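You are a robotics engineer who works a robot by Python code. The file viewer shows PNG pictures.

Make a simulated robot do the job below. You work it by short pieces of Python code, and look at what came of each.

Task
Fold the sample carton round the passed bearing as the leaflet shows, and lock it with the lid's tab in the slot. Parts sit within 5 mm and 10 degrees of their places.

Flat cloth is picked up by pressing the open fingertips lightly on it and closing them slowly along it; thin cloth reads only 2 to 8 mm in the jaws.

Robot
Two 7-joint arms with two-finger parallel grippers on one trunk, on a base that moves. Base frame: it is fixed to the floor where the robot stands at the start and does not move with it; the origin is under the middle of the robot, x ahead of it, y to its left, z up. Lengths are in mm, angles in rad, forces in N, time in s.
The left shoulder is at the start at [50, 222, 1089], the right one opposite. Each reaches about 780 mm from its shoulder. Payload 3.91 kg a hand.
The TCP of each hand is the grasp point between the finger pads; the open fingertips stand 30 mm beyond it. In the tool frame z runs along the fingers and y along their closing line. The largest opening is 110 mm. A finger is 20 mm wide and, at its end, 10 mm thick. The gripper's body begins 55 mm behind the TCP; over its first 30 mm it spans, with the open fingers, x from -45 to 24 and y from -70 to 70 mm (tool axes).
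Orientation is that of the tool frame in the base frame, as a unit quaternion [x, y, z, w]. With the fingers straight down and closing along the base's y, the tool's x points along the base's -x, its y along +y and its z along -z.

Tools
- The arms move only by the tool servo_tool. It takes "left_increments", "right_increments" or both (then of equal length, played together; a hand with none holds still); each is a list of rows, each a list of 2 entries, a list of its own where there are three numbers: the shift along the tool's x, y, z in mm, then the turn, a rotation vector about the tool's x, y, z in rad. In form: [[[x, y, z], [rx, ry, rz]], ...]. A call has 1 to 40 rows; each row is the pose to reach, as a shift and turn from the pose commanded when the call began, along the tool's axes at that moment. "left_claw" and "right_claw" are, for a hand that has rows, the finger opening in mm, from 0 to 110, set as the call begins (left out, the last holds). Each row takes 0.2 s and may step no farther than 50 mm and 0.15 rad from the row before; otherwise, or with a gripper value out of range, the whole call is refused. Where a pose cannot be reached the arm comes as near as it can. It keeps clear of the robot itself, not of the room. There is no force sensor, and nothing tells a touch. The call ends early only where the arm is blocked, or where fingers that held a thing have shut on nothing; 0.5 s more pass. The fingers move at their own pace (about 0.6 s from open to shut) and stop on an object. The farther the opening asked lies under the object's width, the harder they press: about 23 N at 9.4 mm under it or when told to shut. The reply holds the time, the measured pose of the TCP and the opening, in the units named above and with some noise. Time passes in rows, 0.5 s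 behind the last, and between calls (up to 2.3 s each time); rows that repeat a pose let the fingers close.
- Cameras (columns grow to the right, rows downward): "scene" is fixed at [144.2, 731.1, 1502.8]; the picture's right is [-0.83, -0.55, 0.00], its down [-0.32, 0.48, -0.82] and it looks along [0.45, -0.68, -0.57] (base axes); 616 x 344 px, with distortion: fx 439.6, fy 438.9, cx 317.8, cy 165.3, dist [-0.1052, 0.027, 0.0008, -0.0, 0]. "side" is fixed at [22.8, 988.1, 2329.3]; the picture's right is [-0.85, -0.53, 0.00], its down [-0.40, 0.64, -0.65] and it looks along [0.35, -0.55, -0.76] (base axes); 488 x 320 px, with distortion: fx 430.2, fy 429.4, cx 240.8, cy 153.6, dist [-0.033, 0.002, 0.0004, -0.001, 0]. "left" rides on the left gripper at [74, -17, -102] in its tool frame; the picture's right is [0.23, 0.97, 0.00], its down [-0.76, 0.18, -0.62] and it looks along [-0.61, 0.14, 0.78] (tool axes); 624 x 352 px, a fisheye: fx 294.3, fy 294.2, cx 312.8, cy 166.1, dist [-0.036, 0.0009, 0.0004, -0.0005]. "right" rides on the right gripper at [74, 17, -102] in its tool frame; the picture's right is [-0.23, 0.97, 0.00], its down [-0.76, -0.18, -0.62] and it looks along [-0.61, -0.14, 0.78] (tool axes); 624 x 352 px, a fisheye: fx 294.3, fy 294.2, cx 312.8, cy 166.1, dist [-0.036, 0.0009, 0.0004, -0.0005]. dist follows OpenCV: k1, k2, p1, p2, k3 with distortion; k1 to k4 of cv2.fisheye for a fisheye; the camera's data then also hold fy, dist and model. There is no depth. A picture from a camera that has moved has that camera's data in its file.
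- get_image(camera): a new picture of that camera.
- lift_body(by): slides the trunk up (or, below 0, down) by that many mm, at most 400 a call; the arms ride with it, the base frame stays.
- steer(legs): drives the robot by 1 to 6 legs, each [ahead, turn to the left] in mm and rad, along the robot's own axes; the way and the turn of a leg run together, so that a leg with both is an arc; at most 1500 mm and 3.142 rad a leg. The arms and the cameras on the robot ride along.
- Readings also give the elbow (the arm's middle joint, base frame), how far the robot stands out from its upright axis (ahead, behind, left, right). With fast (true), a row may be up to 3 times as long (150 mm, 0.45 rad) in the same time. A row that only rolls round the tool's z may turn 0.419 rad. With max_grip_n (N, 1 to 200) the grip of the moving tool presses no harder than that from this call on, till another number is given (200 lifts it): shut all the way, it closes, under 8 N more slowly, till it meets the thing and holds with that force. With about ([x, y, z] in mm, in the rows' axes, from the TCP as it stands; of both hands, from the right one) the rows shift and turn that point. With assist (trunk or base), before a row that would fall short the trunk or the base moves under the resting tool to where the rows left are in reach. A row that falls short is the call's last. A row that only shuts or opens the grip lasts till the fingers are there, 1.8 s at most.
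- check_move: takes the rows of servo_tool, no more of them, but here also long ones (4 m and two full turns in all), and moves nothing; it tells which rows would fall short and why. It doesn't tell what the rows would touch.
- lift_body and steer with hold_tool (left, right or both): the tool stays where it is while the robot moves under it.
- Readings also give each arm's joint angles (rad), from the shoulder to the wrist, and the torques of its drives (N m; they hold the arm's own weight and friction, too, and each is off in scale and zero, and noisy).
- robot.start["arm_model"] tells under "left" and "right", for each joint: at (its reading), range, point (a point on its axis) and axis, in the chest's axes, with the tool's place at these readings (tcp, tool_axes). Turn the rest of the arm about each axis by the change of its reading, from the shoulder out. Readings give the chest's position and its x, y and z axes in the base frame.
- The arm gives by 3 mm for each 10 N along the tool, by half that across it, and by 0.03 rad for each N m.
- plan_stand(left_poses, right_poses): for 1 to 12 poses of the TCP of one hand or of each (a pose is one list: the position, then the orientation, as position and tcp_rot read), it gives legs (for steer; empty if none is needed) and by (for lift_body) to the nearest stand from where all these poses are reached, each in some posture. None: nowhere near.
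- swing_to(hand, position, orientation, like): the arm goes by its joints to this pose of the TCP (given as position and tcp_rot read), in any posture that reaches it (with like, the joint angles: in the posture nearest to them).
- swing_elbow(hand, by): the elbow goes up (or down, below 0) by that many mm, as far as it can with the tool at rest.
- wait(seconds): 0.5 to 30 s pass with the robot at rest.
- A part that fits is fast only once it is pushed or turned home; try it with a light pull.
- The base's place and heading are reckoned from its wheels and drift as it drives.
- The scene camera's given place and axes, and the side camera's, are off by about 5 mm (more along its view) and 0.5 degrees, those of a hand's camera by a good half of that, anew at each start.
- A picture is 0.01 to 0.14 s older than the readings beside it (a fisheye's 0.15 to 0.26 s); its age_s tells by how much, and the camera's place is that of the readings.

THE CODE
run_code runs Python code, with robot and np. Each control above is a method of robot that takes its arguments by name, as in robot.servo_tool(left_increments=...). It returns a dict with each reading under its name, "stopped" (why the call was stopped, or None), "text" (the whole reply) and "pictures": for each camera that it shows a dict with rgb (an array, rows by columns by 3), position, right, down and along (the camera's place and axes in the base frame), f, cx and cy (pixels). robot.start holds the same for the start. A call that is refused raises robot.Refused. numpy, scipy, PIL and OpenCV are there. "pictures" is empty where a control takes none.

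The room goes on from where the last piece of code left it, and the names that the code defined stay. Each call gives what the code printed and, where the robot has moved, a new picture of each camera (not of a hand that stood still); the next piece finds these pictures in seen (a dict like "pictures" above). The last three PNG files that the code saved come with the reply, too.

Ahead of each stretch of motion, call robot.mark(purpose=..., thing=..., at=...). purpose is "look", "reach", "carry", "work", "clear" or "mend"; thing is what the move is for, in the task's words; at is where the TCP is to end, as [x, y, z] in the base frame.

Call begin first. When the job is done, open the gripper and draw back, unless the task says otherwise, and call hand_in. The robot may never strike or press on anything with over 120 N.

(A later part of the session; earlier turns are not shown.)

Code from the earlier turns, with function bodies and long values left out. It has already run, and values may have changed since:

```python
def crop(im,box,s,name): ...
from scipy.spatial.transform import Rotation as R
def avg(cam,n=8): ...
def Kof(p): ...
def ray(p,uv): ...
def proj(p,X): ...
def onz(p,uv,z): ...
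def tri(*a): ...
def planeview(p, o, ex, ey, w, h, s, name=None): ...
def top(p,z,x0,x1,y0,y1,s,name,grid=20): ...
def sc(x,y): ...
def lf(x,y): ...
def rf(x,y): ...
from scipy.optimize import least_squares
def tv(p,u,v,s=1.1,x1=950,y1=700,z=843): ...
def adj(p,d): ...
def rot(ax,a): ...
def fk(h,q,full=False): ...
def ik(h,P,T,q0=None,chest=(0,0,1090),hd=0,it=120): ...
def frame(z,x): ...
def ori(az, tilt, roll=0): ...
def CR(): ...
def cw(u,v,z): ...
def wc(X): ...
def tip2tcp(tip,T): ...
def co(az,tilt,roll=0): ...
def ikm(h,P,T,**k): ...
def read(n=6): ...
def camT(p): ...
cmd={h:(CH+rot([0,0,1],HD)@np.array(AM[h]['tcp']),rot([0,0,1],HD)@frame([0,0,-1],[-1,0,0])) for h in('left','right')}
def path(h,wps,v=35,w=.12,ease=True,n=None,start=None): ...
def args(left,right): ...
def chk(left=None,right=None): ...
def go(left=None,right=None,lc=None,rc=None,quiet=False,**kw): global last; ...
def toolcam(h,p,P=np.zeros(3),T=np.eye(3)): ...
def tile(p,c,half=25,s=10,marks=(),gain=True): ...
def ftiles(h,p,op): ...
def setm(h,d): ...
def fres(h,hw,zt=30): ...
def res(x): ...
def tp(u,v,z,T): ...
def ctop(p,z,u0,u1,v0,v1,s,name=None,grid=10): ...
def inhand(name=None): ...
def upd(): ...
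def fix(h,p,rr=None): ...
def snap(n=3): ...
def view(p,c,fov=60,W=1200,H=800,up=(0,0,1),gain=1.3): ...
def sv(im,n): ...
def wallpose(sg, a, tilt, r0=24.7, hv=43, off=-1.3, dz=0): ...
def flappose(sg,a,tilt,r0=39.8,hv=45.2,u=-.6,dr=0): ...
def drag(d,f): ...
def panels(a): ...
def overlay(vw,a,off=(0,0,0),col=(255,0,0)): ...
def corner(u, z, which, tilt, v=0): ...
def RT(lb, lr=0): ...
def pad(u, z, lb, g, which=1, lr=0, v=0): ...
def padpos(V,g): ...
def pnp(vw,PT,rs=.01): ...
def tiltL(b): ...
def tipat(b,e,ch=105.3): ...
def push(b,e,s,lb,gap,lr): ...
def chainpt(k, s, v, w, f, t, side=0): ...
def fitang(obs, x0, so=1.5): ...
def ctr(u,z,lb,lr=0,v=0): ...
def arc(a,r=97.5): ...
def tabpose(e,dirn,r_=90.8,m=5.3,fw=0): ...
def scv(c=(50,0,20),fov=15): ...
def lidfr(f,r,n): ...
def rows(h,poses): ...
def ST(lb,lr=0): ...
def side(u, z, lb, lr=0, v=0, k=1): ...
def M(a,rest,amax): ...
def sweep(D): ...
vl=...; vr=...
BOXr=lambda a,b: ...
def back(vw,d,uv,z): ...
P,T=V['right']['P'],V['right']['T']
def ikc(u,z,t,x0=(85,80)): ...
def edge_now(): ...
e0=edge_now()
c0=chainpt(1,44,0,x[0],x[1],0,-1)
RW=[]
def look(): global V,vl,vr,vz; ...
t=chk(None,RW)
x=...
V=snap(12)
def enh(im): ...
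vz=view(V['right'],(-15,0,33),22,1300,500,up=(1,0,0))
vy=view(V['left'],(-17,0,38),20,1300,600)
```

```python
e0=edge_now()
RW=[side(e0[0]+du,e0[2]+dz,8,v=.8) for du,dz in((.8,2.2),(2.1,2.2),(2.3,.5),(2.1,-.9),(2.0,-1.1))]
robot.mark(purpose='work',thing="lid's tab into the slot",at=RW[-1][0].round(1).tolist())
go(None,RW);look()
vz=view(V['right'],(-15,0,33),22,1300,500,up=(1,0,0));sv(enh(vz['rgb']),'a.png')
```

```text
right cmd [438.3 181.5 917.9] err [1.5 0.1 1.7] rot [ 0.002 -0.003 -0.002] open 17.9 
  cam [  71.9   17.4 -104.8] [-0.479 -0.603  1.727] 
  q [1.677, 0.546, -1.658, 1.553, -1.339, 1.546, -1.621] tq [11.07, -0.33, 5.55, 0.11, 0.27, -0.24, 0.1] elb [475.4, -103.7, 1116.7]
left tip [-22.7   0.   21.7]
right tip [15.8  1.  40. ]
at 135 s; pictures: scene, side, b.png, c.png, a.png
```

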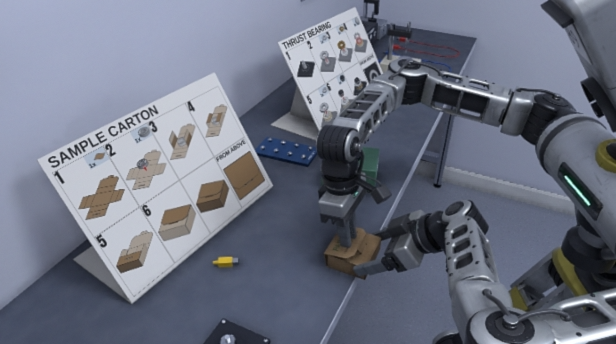

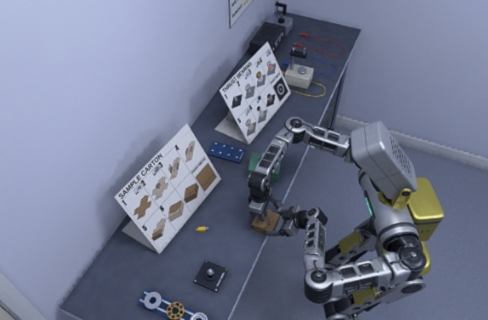

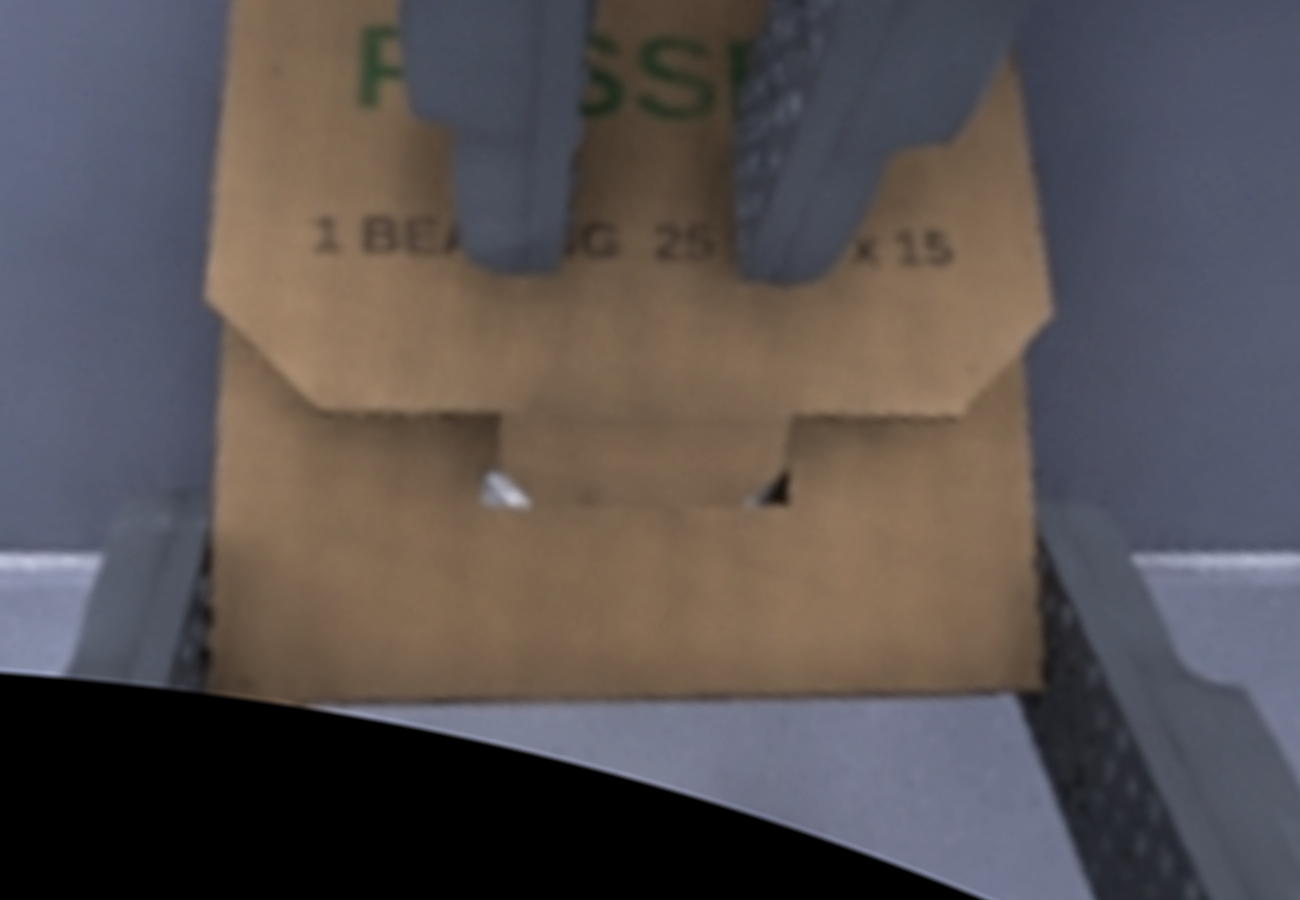

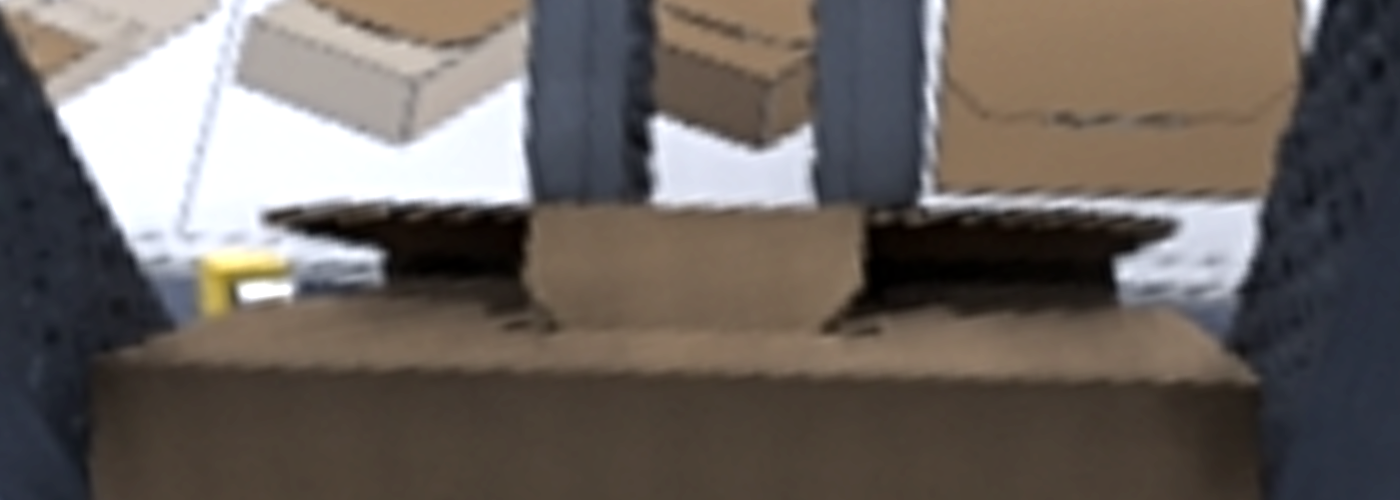

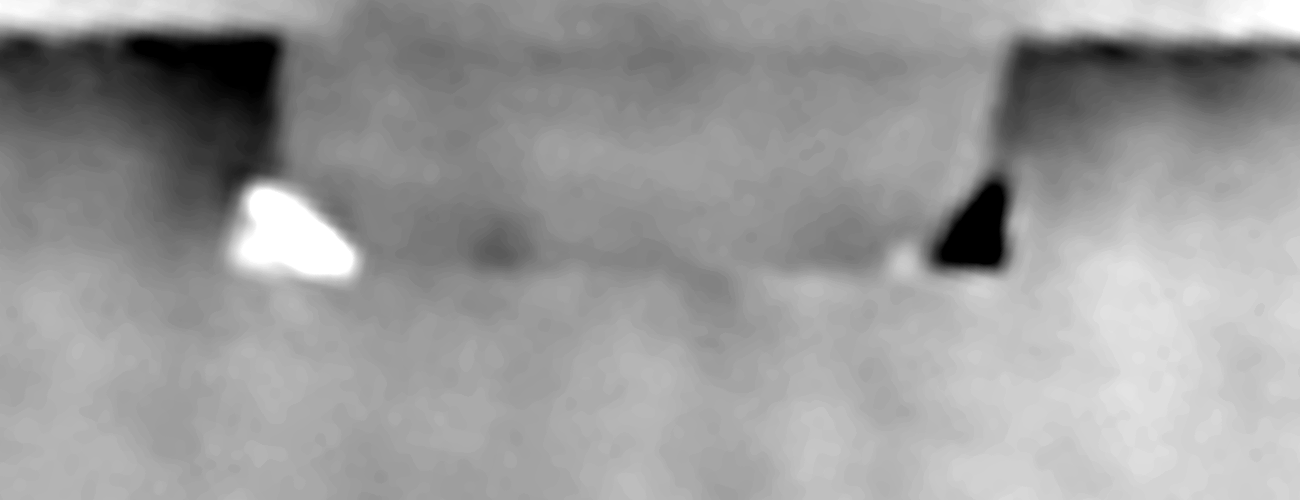

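```python
e0=edge_now();print(e0)
RW=[side(e0[0]+du,e0[2]+dz,lb,v=.8) for du,dz,lb in((-.6,-1.1,7),(-1.8,-2.5,5.5),(-3,-3.8,4.2),(-3.3,-4.1,4))]
t=chk(None,RW)
robot.mark(purpose='work',thing="lid's tab into the slot",at=RW[-1][0].round(1).tolist())
go(None,RW);look()
```

```text
[ 4.093  0.8   39.612]
every row is in reach
right cmd [433.1 180.7 914.7] err [ 2.2 -1.2  5.7] rot [ 0.006 -0.015 -0.   ] open 17.9 
  cam [  71.9   16.3 -106.8] [-0.495 -0.611  1.724] 
  q [1.698, 0.552, -1.676, 1.627, -1.41, 1.524, -1.555] tq [7.3, -2.01, 3.53, 1.8, 1.24, -0.4, 0.04] elb [473.0, -102.7, 1123.0]
left tip [-24.1   0.1  21.9]
right tip [13.9 -0.2 40.3]
at 137 s; pictures: scene, right, side, b.png, c.png, a.png
```

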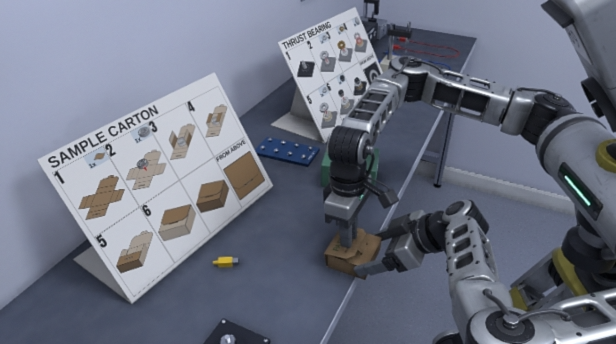

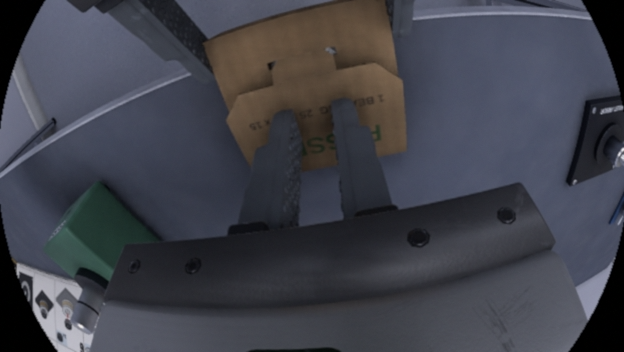

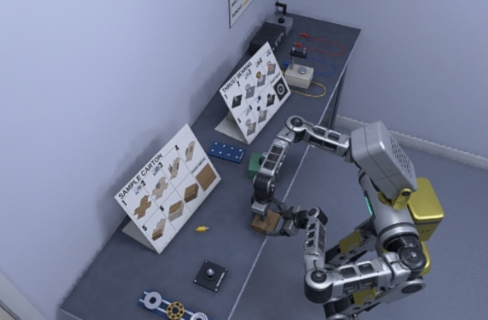

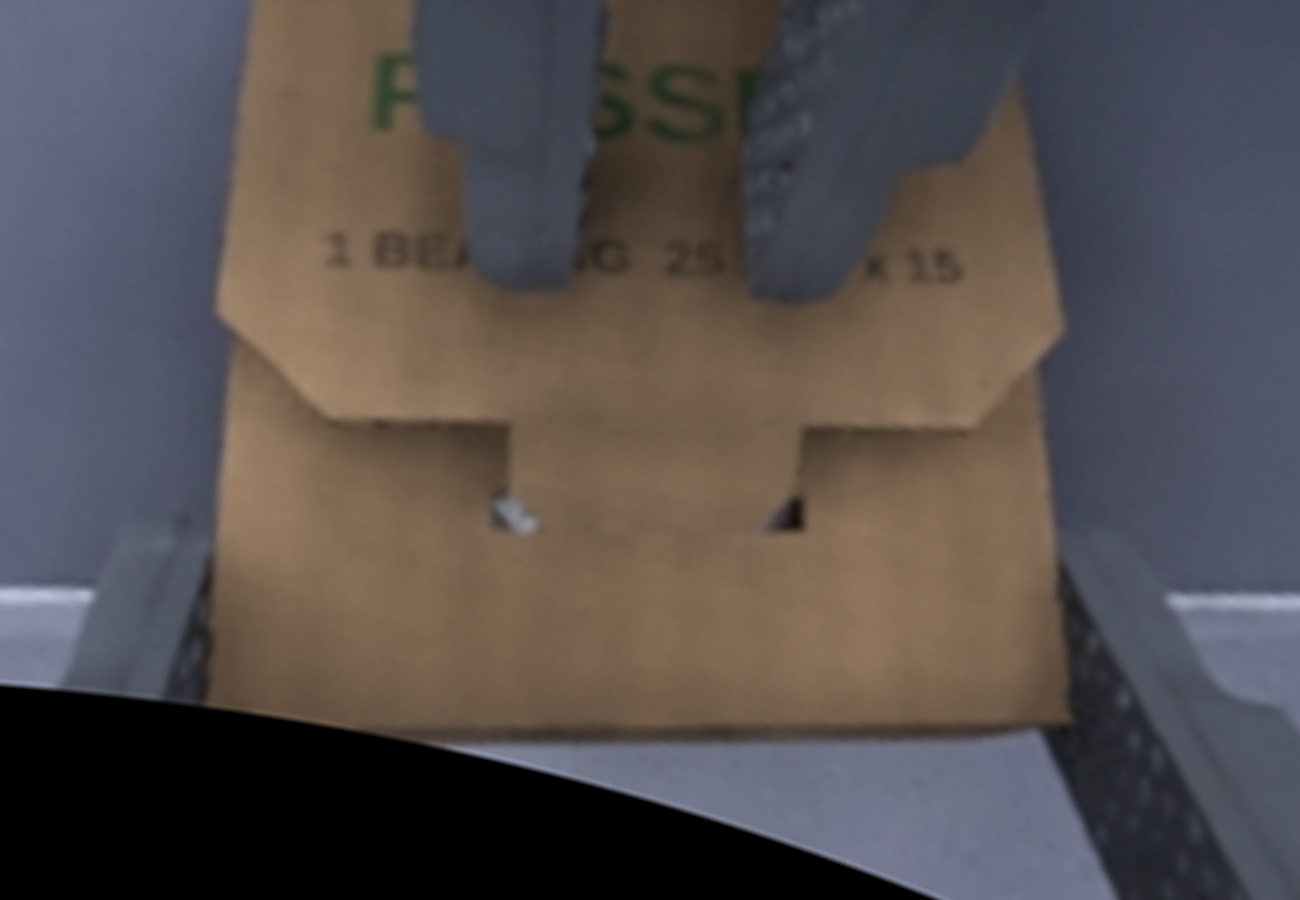

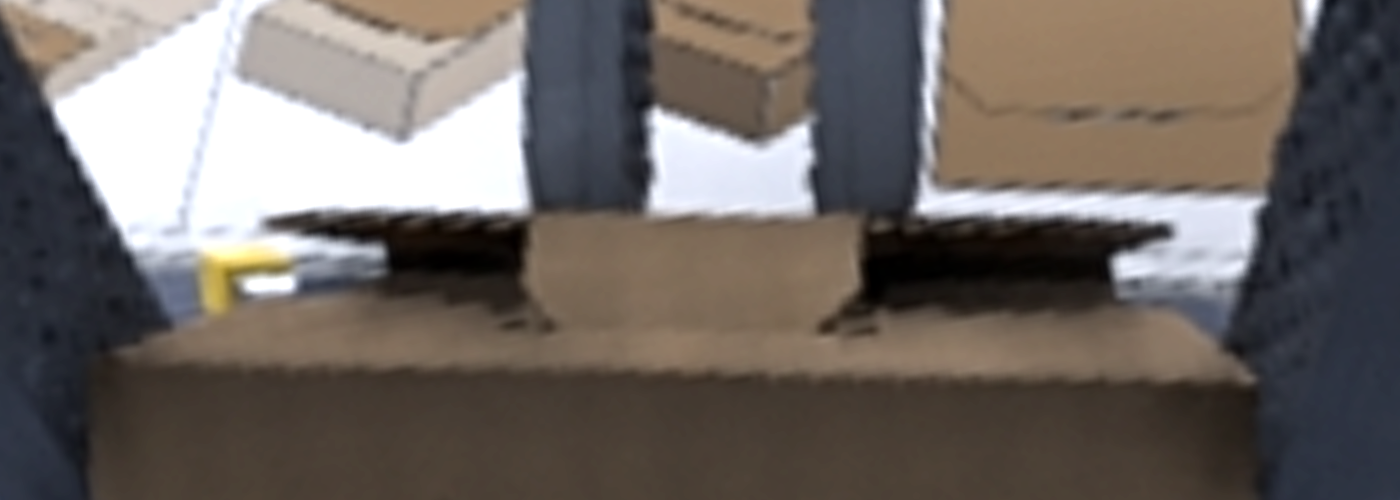

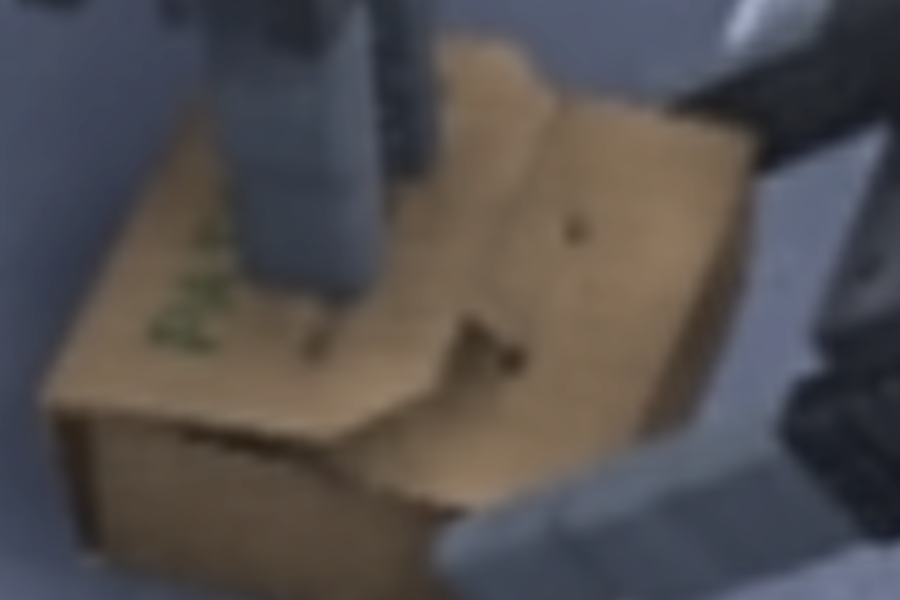

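```python
RW=[side(u,z,4,v=.8) for u,z in((2.4,39),(3.6,42),(3.7,42.4))]
robot.mark(purpose='mend',thing="lid's tab into the slot",at=RW[-1][0].round(1).tolist())
go(None,RW);look()
vz=view(V['right'],(-15,0,33),22,1300,500,up=(1,0,0));vy=view(V['left'],(-17,0,38),20,1300,500);sv(np.vstack([enh(vz['rgb']),enh(vy['rgb'])]),'a.png')
```

```text
right cmd [436.  181.1 921.6] err [ 1.2 -0.3 -0.5] rot [ 0.002 -0.006 -0.002] open 17.2 
  cam [  73.    18.2 -102.8] [-0.483 -0.607  1.724] 
  q [1.7, 0.55, -1.672, 1.618, -1.398, 1.531, -1.562] tq [12.67, -0.48, 6.43, -0.83, 0.15, -0.02, 0.04] elb [473.0, -102.7, 1123.0]
left tip [-23.3  -0.   21.6]
right tip [15.1  0.9 41.6]
at 138 s; pictures: scene, side, b.png, c.png, a.png
```

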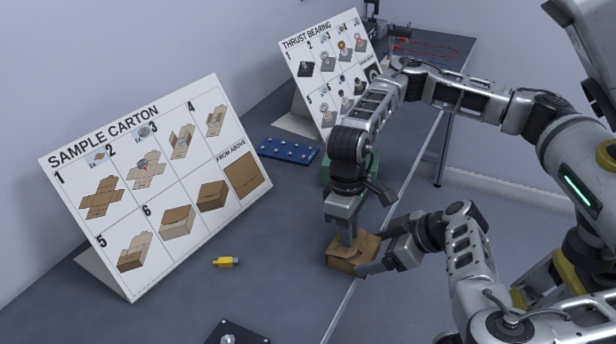

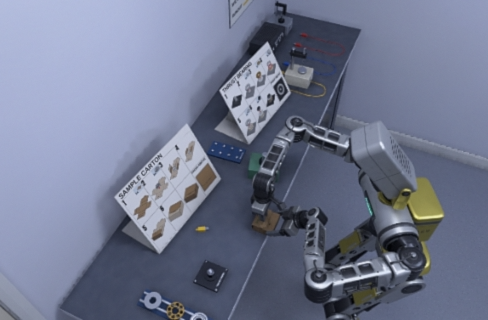

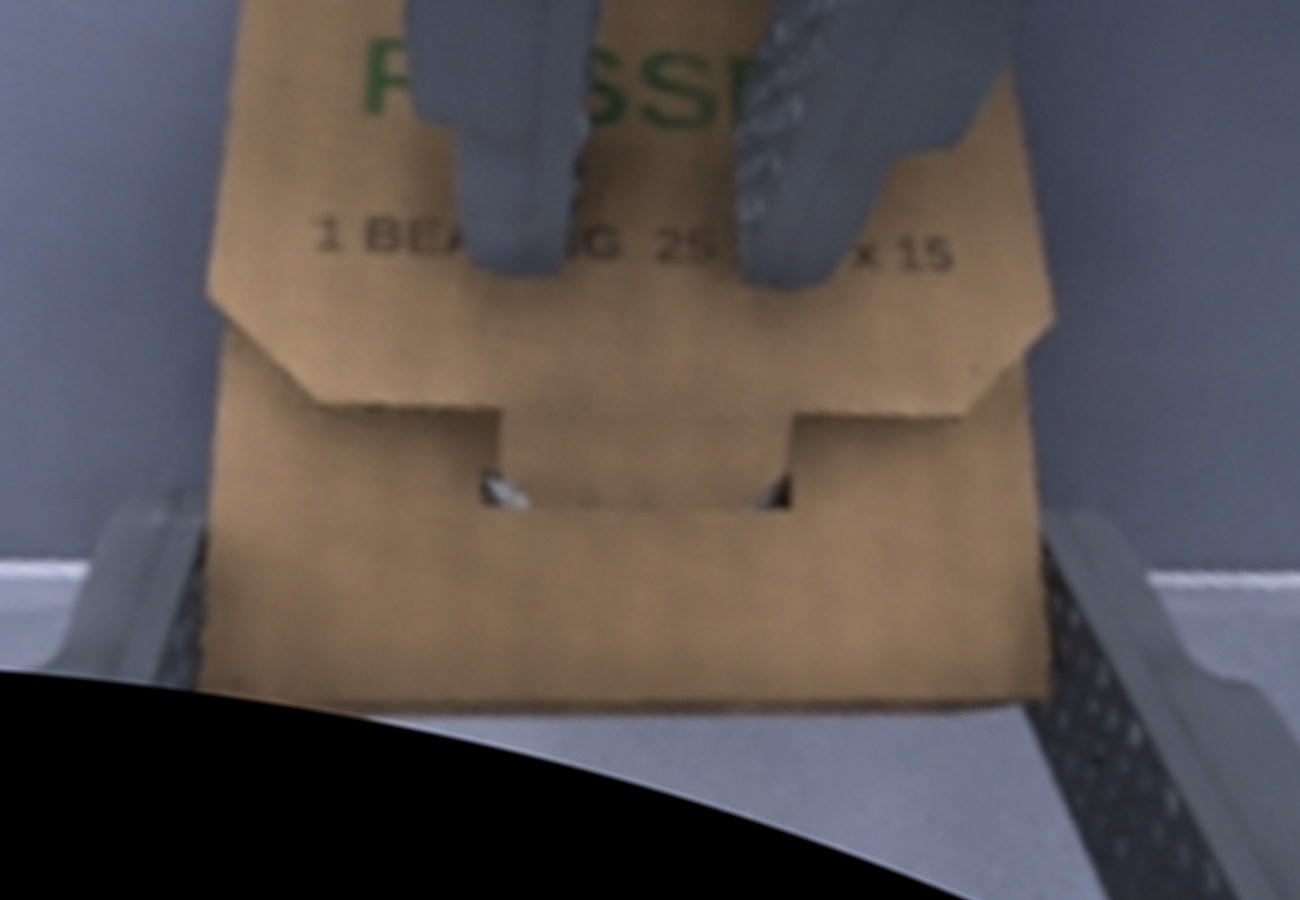

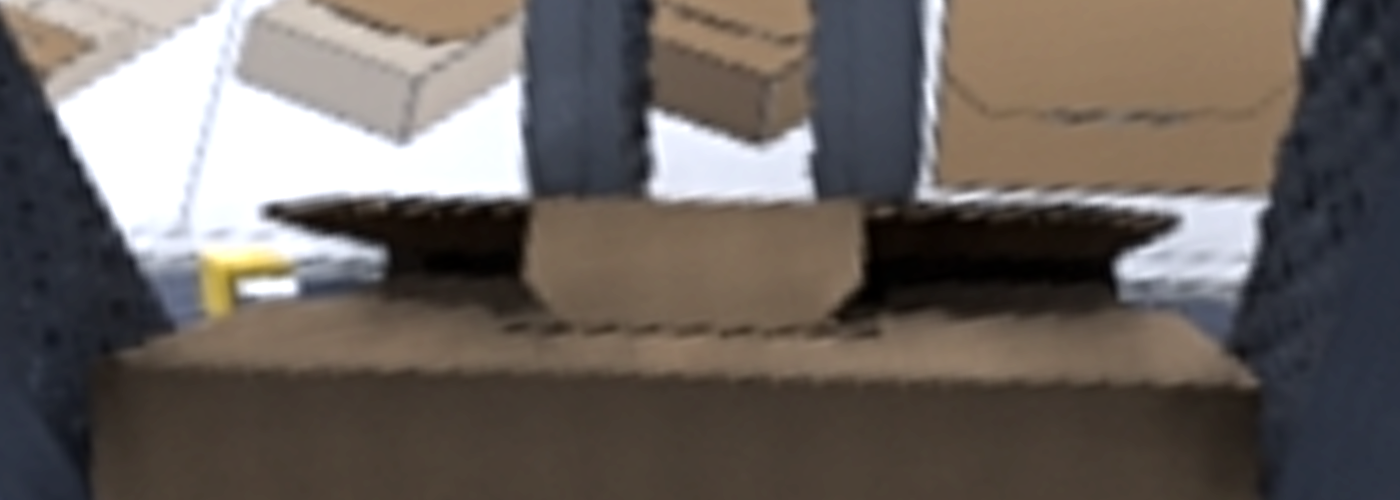

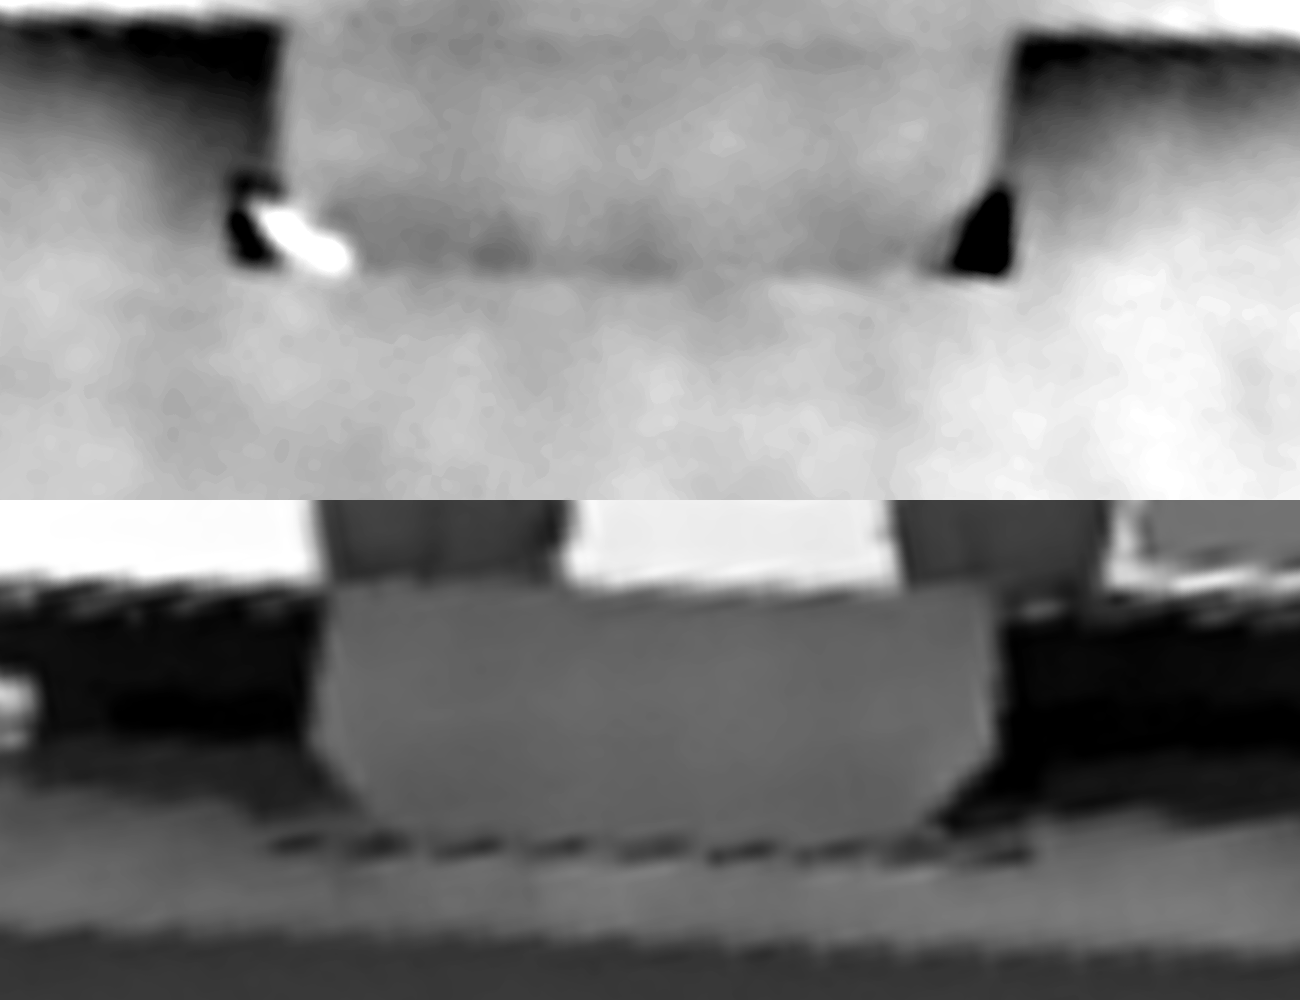

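```python
V=snap(12)
vr=view(V['right'],(-10,0,35),52,1300,900,up=(1,0,0));vl=view(V['left'],(-10,0,40),42,1400,500)
x=fitang([(vr,[((1,46,45,-1),(206,295)),((1,46,-45,-1),(1057,317)),((1,58,33,-1),(317,402)),((1,58,-33,-1),(962,414)),((2,13.3,11,-1),(538,510)),((2,13.3,-11,-1),(742,512))]+BOXr((198,692),(1052,697))),
(vl,[((1,46,45,0),(260,210)),((1,46,-45,0),(1180,221)),((2,0,15,-1),(530,199)),((2,0,-15,-1),(863,203)),((2,13.3,11,-1),(563,322)),((2,13.3,-11,-1),(820,326))]+BOXr((92,366),(1258,385)))],[80,88,65])
print('slot',back(vr,x[3:9],(482,467),34),back(vr,x[3:9],(482,507),34),back(vr,x[3:9],(791,510),34))
print(edge_now())
vz=view(V['right'],(-15,0,33),18,1400,600,up=(1,0,0),gain=1.8);sv(vz['rgb'],'a.png')
```

```text
left tip [-23.3  -0.   21.6]
right tip [15.1  0.9 41.6]
w,f,t [80.  89.1 64.1] +- [0.4 0.5 1.1] cost 27.4
[[ 3.054  0.751 -1.448 -0.012 -0.002  0.008]
 [ 1.741  0.504 -0.877  0.001 -0.001  0.007]]
tab crease [-11.1   0.   45.2] tip [-19.    0.   34.6]
slot [-14.6  17. ] [-19.   16.9] [-18.8 -16.9]
[ 3.7  0.8 42.4]
at 138 s; pictures: a.png
```

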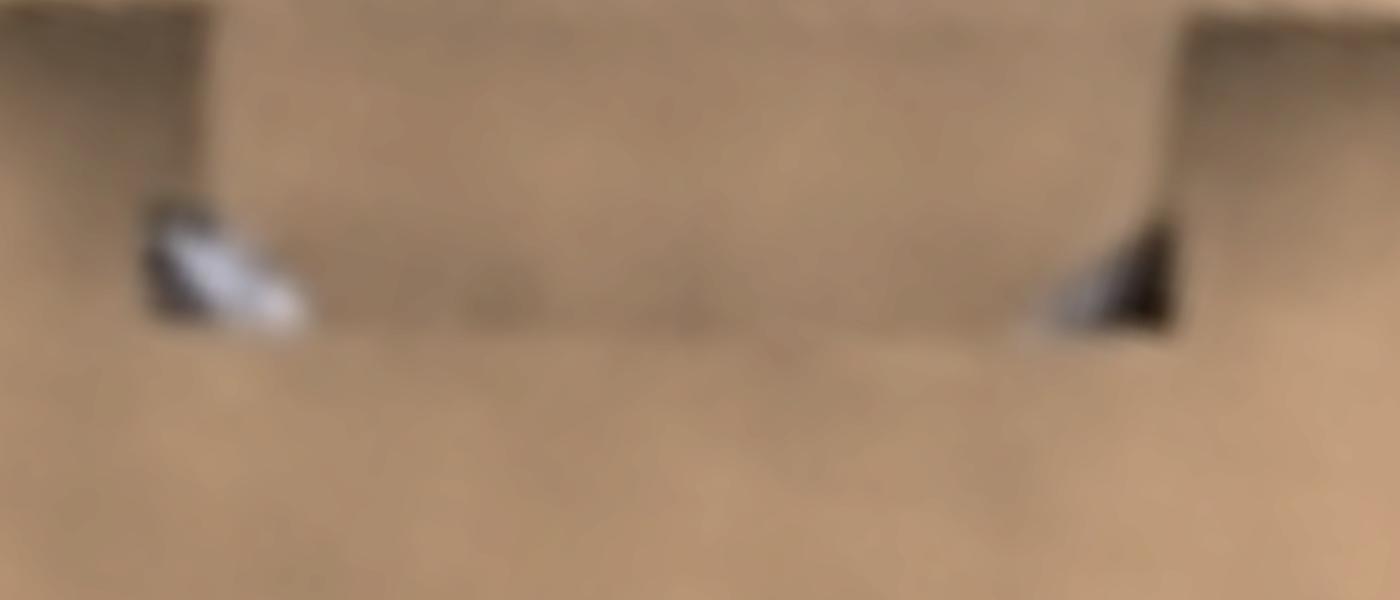

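```python
e0=edge_now();c0=chainpt(1,43,0,x[0],x[1],0,-1)
RW=[]
for u,z in((-17.6,34.8),(-16.5,34.6),(-16.4,33.6),(-16.6,32.4),(-17.2,31.3),(-17.3,31.1)):
    w_,f_=ikc(u,z,x[2]);e=e0+chainpt(1,43,0,w_,f_,0,-1)-c0;print(round(w_,1),round(f_,1),e.round(1))
    RW.append(side(e[0],e[2],4,v=.8))
robot.mark(purpose='work',thing="lid's tab into the slot",at=RW[-1][0].round(1).tolist())
go(None,RW);look()
print('cmd tip',wc(cmd['right'][0]+30*cmd['right'][1][:,2]).round(1))
vz=view(V['right'],(-15,0,33),22,1300,500,up=(1,0,0));vy=view(V['left'],(-17,0,38),20,1300,500);sv(np.vstack([enh(vz['rgb']),enh(vy['rgb'])]),'a.png')
```

```text
77.6 91.1 [ 5.2  0.8 42.5]
75.7 92.9 [ 6.3  0.8 42.2]
75.5 94.0 [ 6.3  0.8 41.6]
75.8 94.7 [ 5.9  0.8 40.8]
76.9 94.7 [ 5.1  0.8 40.2]
77.1 94.7 [ 5.   0.8 40. ]
right cmd [437.3 181.3 919.3] err [ 1.3 -1.1 -0.6] rot [ 0.001 -0.006 -0.004] open 17.4 
  cam [  72.7   17.7 -103.2] [-0.485 -0.605  1.723] 
  q [1.695, 0.552, -1.672, 1.614, -1.401, 1.529, -1.567] tq [11.97, -0.33, 6.05, -0.24, 0.02, -0.07, 0.1] elb [473.5, -104.0, 1118.0]
left tip [-23.    0.   22.1]
right tip [16.5  0.4 39.3]
cmd tip [15.   0.8 39.3]
at 139 s; pictures: scene, side, b.png, c.png, a.png
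```

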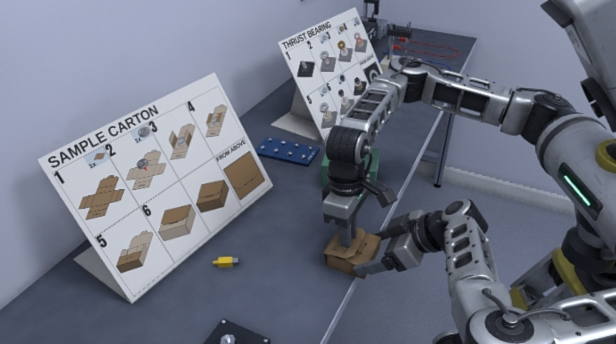

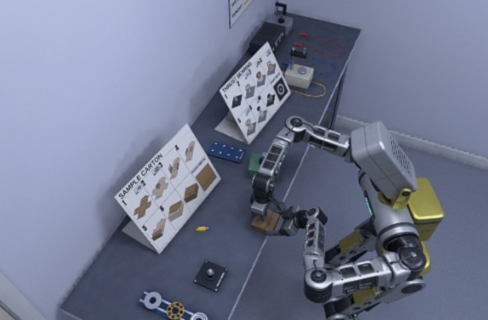

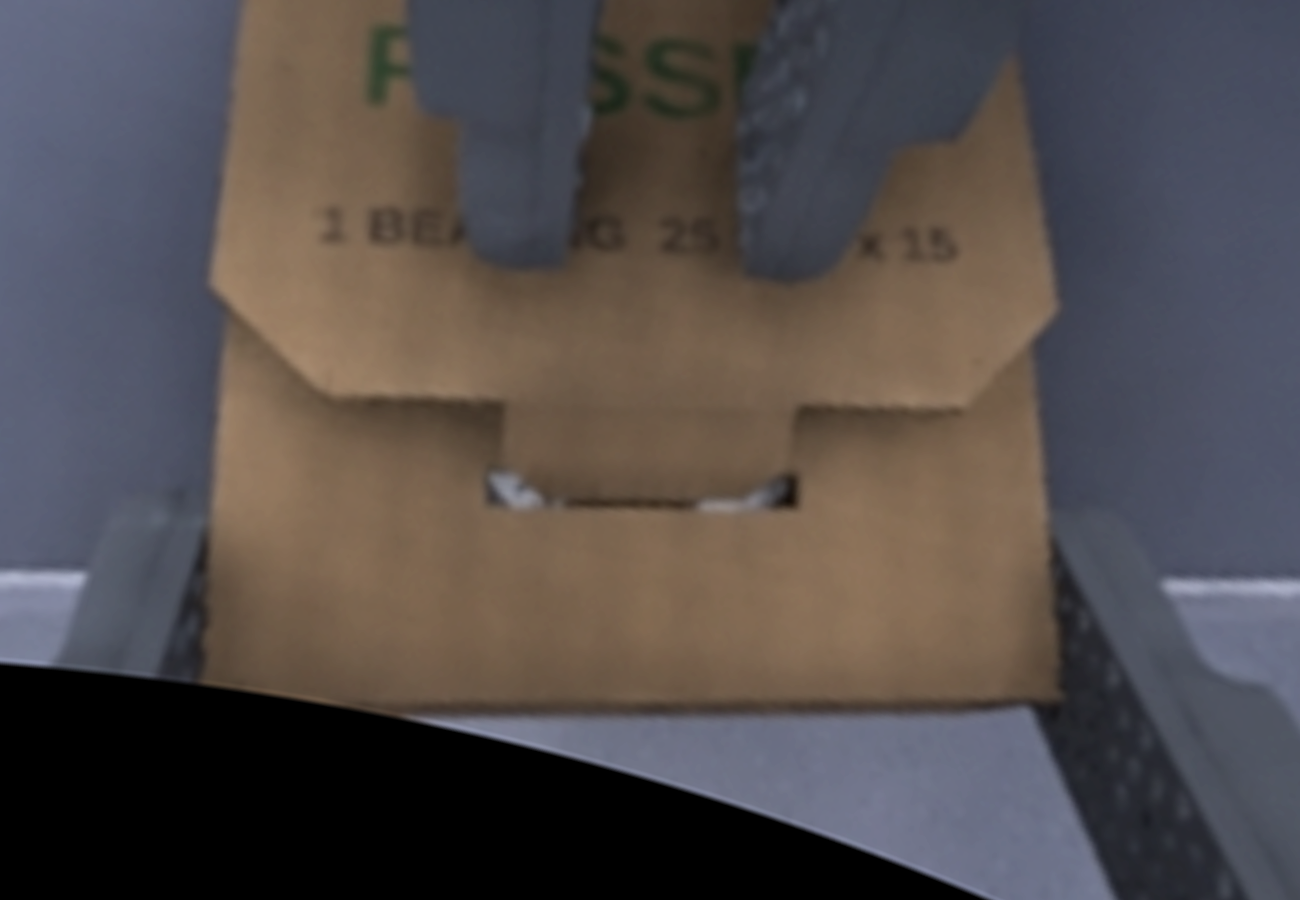

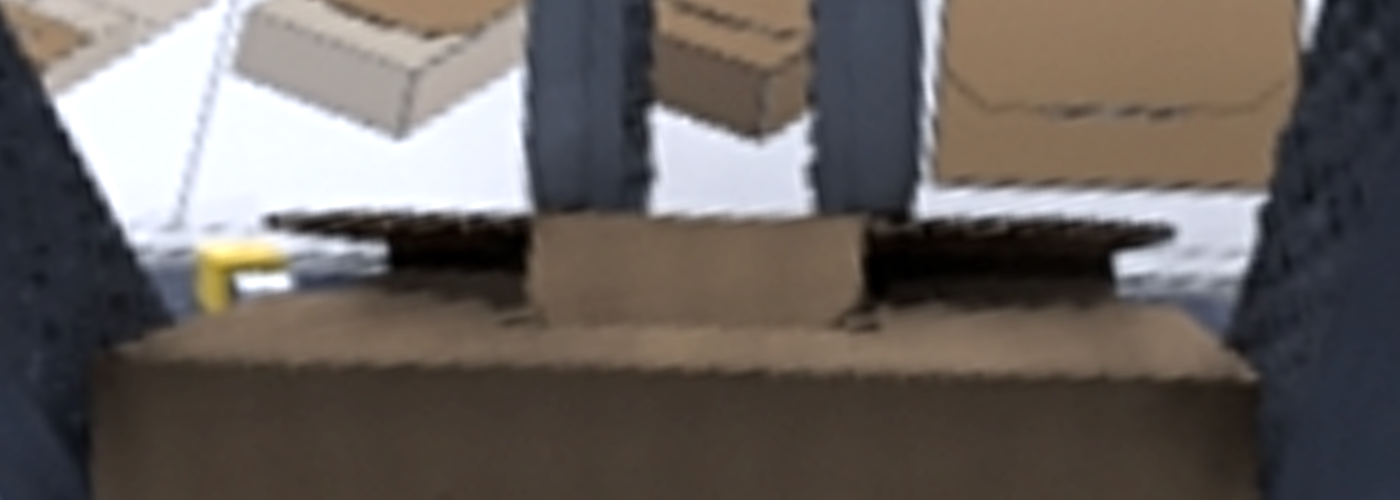

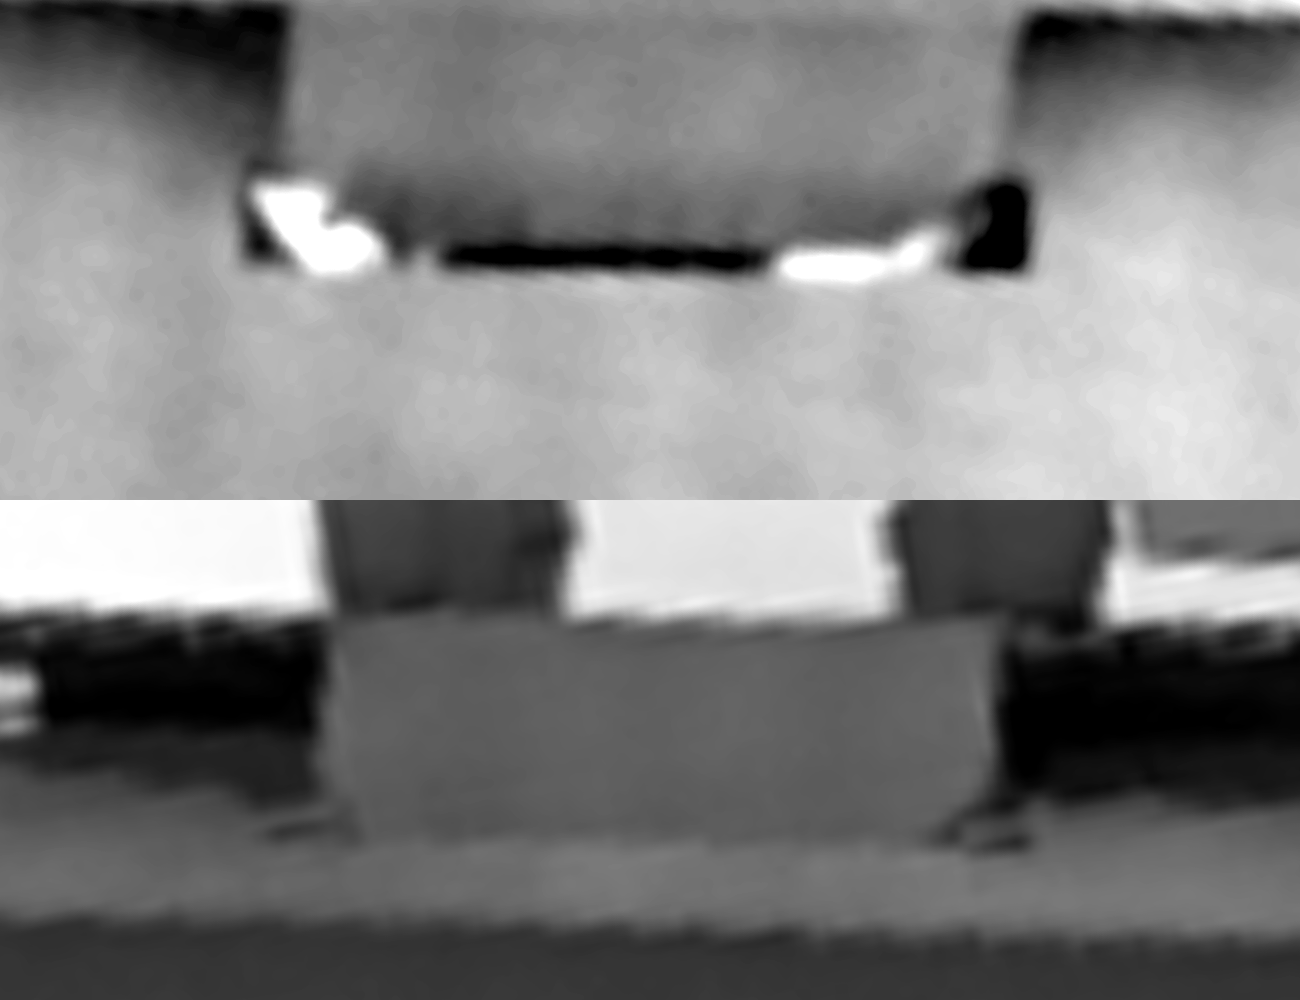

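```python
e0=edge_now()
mk=lambda L:[side(e0[0]+du,e0[2]+dz,lb,v=.8) for du,dz,lb in L]
R1=mk([(-.3,-1,3.5),(-1.4,-2.3,2.8),(-2.8,-3.6,2)]);R2=mk([(-4.5,-5.1,1.2),(-5.8,-6.2,.7),(-6.6,-7,.5),(-6.8,-7.2,.5)])
t=chk(None,R1+R2)
robot.mark(purpose='work',thing="lid's tab into the slot",at=R2[-1][0].round(1).tolist())
r=go(None,R1)
V=snap(4);dz=(V['right']['P']-cmd['right'][0])[2];print(dz)
if dz<1.5: go(None,R2)
look();print('cmd tip',wc(cmd['right'][0]+30*cmd['right'][1][:,2]).round(1))
```

```text
every row is in reach
right cmd [433.5 180.7 916.1] err [ 0.4 -0.4  0.3] rot [ 0.003 -0.001 -0.   ] open 17.6 
  cam [  71.8   16.9 -103.1] [-0.477 -0.599  1.726] 
  q [1.696, 0.552, -1.681, 1.649, -1.431, 1.515, -1.534] tq [12.6, -0.14, 6.06, -0.36, 0.04, -0.08, 0.1] elb [476.7, -105.0, 1117.8]
left tip [-22.9  -0.   22.1]
right tip [13.   0.6 36.4]
0.35300311339290147
right cmd [428.7 180.  912.7] err [2.5 0.6 3.3] rot [ 0.005 -0.008 -0.002] open 17.6 
  cam [  71.6   17.9 -104.8] [-0.489 -0.607  1.726] 
  q [1.703, 0.553, -1.691, 1.684, -1.464, 1.504, -1.496] tq [10.0, -0.46, 4.53, 0.61, 0.71, 0.14, 0.13] elb [474.4, -103.8, 1120.1]
left tip [-22.9   0.5  21.6]
right tip [11.2  1.5 35.9]
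cmd tip [ 8.2  0.8 32.7]
at 141 s; pictures: scene, right, side, b.png, c.png, a.png
```

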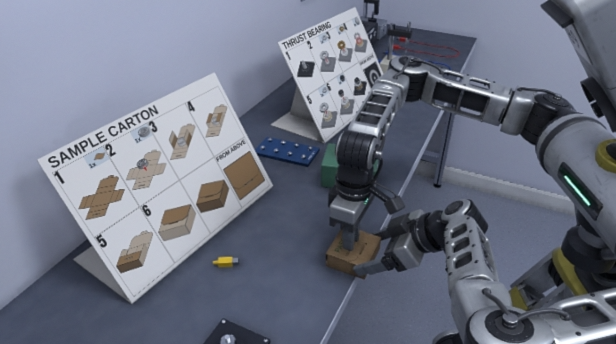

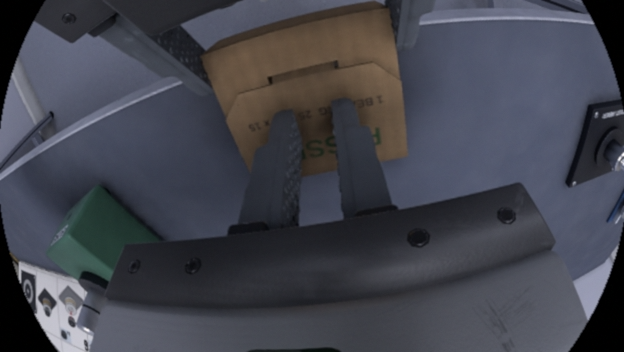

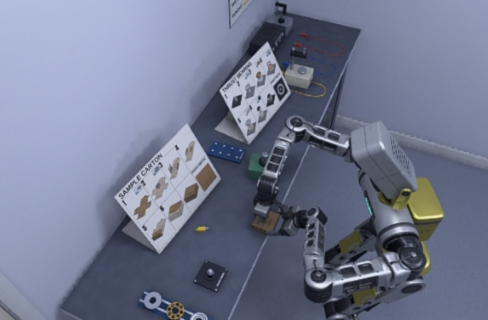

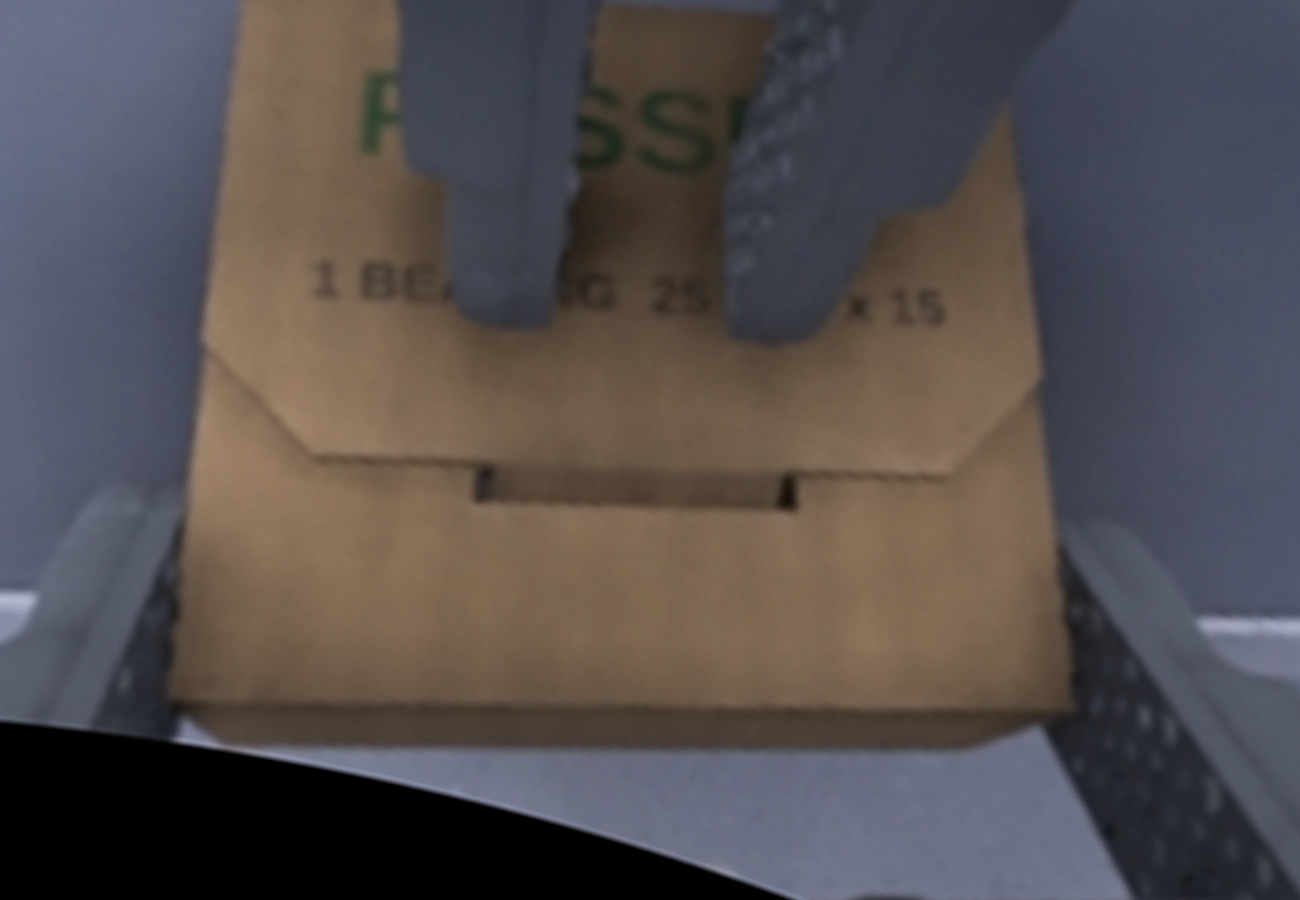

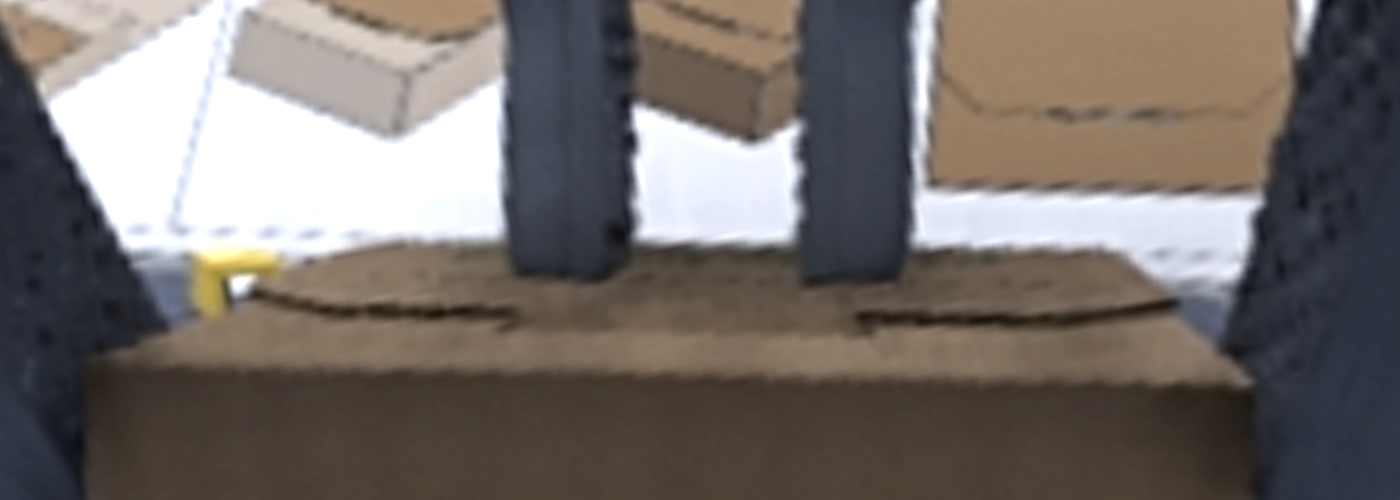

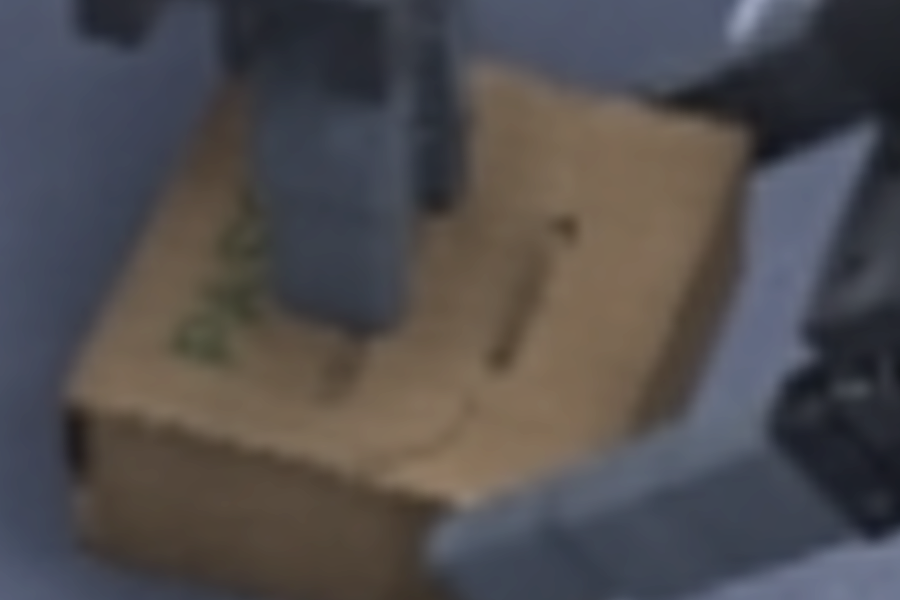

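```python
RW=[side(-1.8,35.6,.5,v=.8),side(-1.6,37.8,.5,v=.8),side(-1.6,38.1,.5,v=.8)]
robot.mark(purpose='work',thing="lid's tab in the slot",at=RW[-1][0].round(1).tolist())
go(None,RW);look()
```

```text
right cmd [428.9 180.1 918. ] err [-0.5 -0.9 -0.9] rot [-0.001 -0.003 -0.002] open 17.4 
  cam [  72.    16.8 -102.3] [-0.48  -0.604  1.725] 
  q [1.705, 0.553, -1.688, 1.686, -1.456, 1.513, -1.496] tq [12.69, -0.34, 6.66, -0.88, 0.14, 0.09, 0.02] elb [474.4, -105.9, 1120.1]
left tip [-22.9   0.5  21.7]
right tip [ 8.7  0.2 37.4]
at 142 s; pictures: scene, side, b.png, c.png, a.png
```

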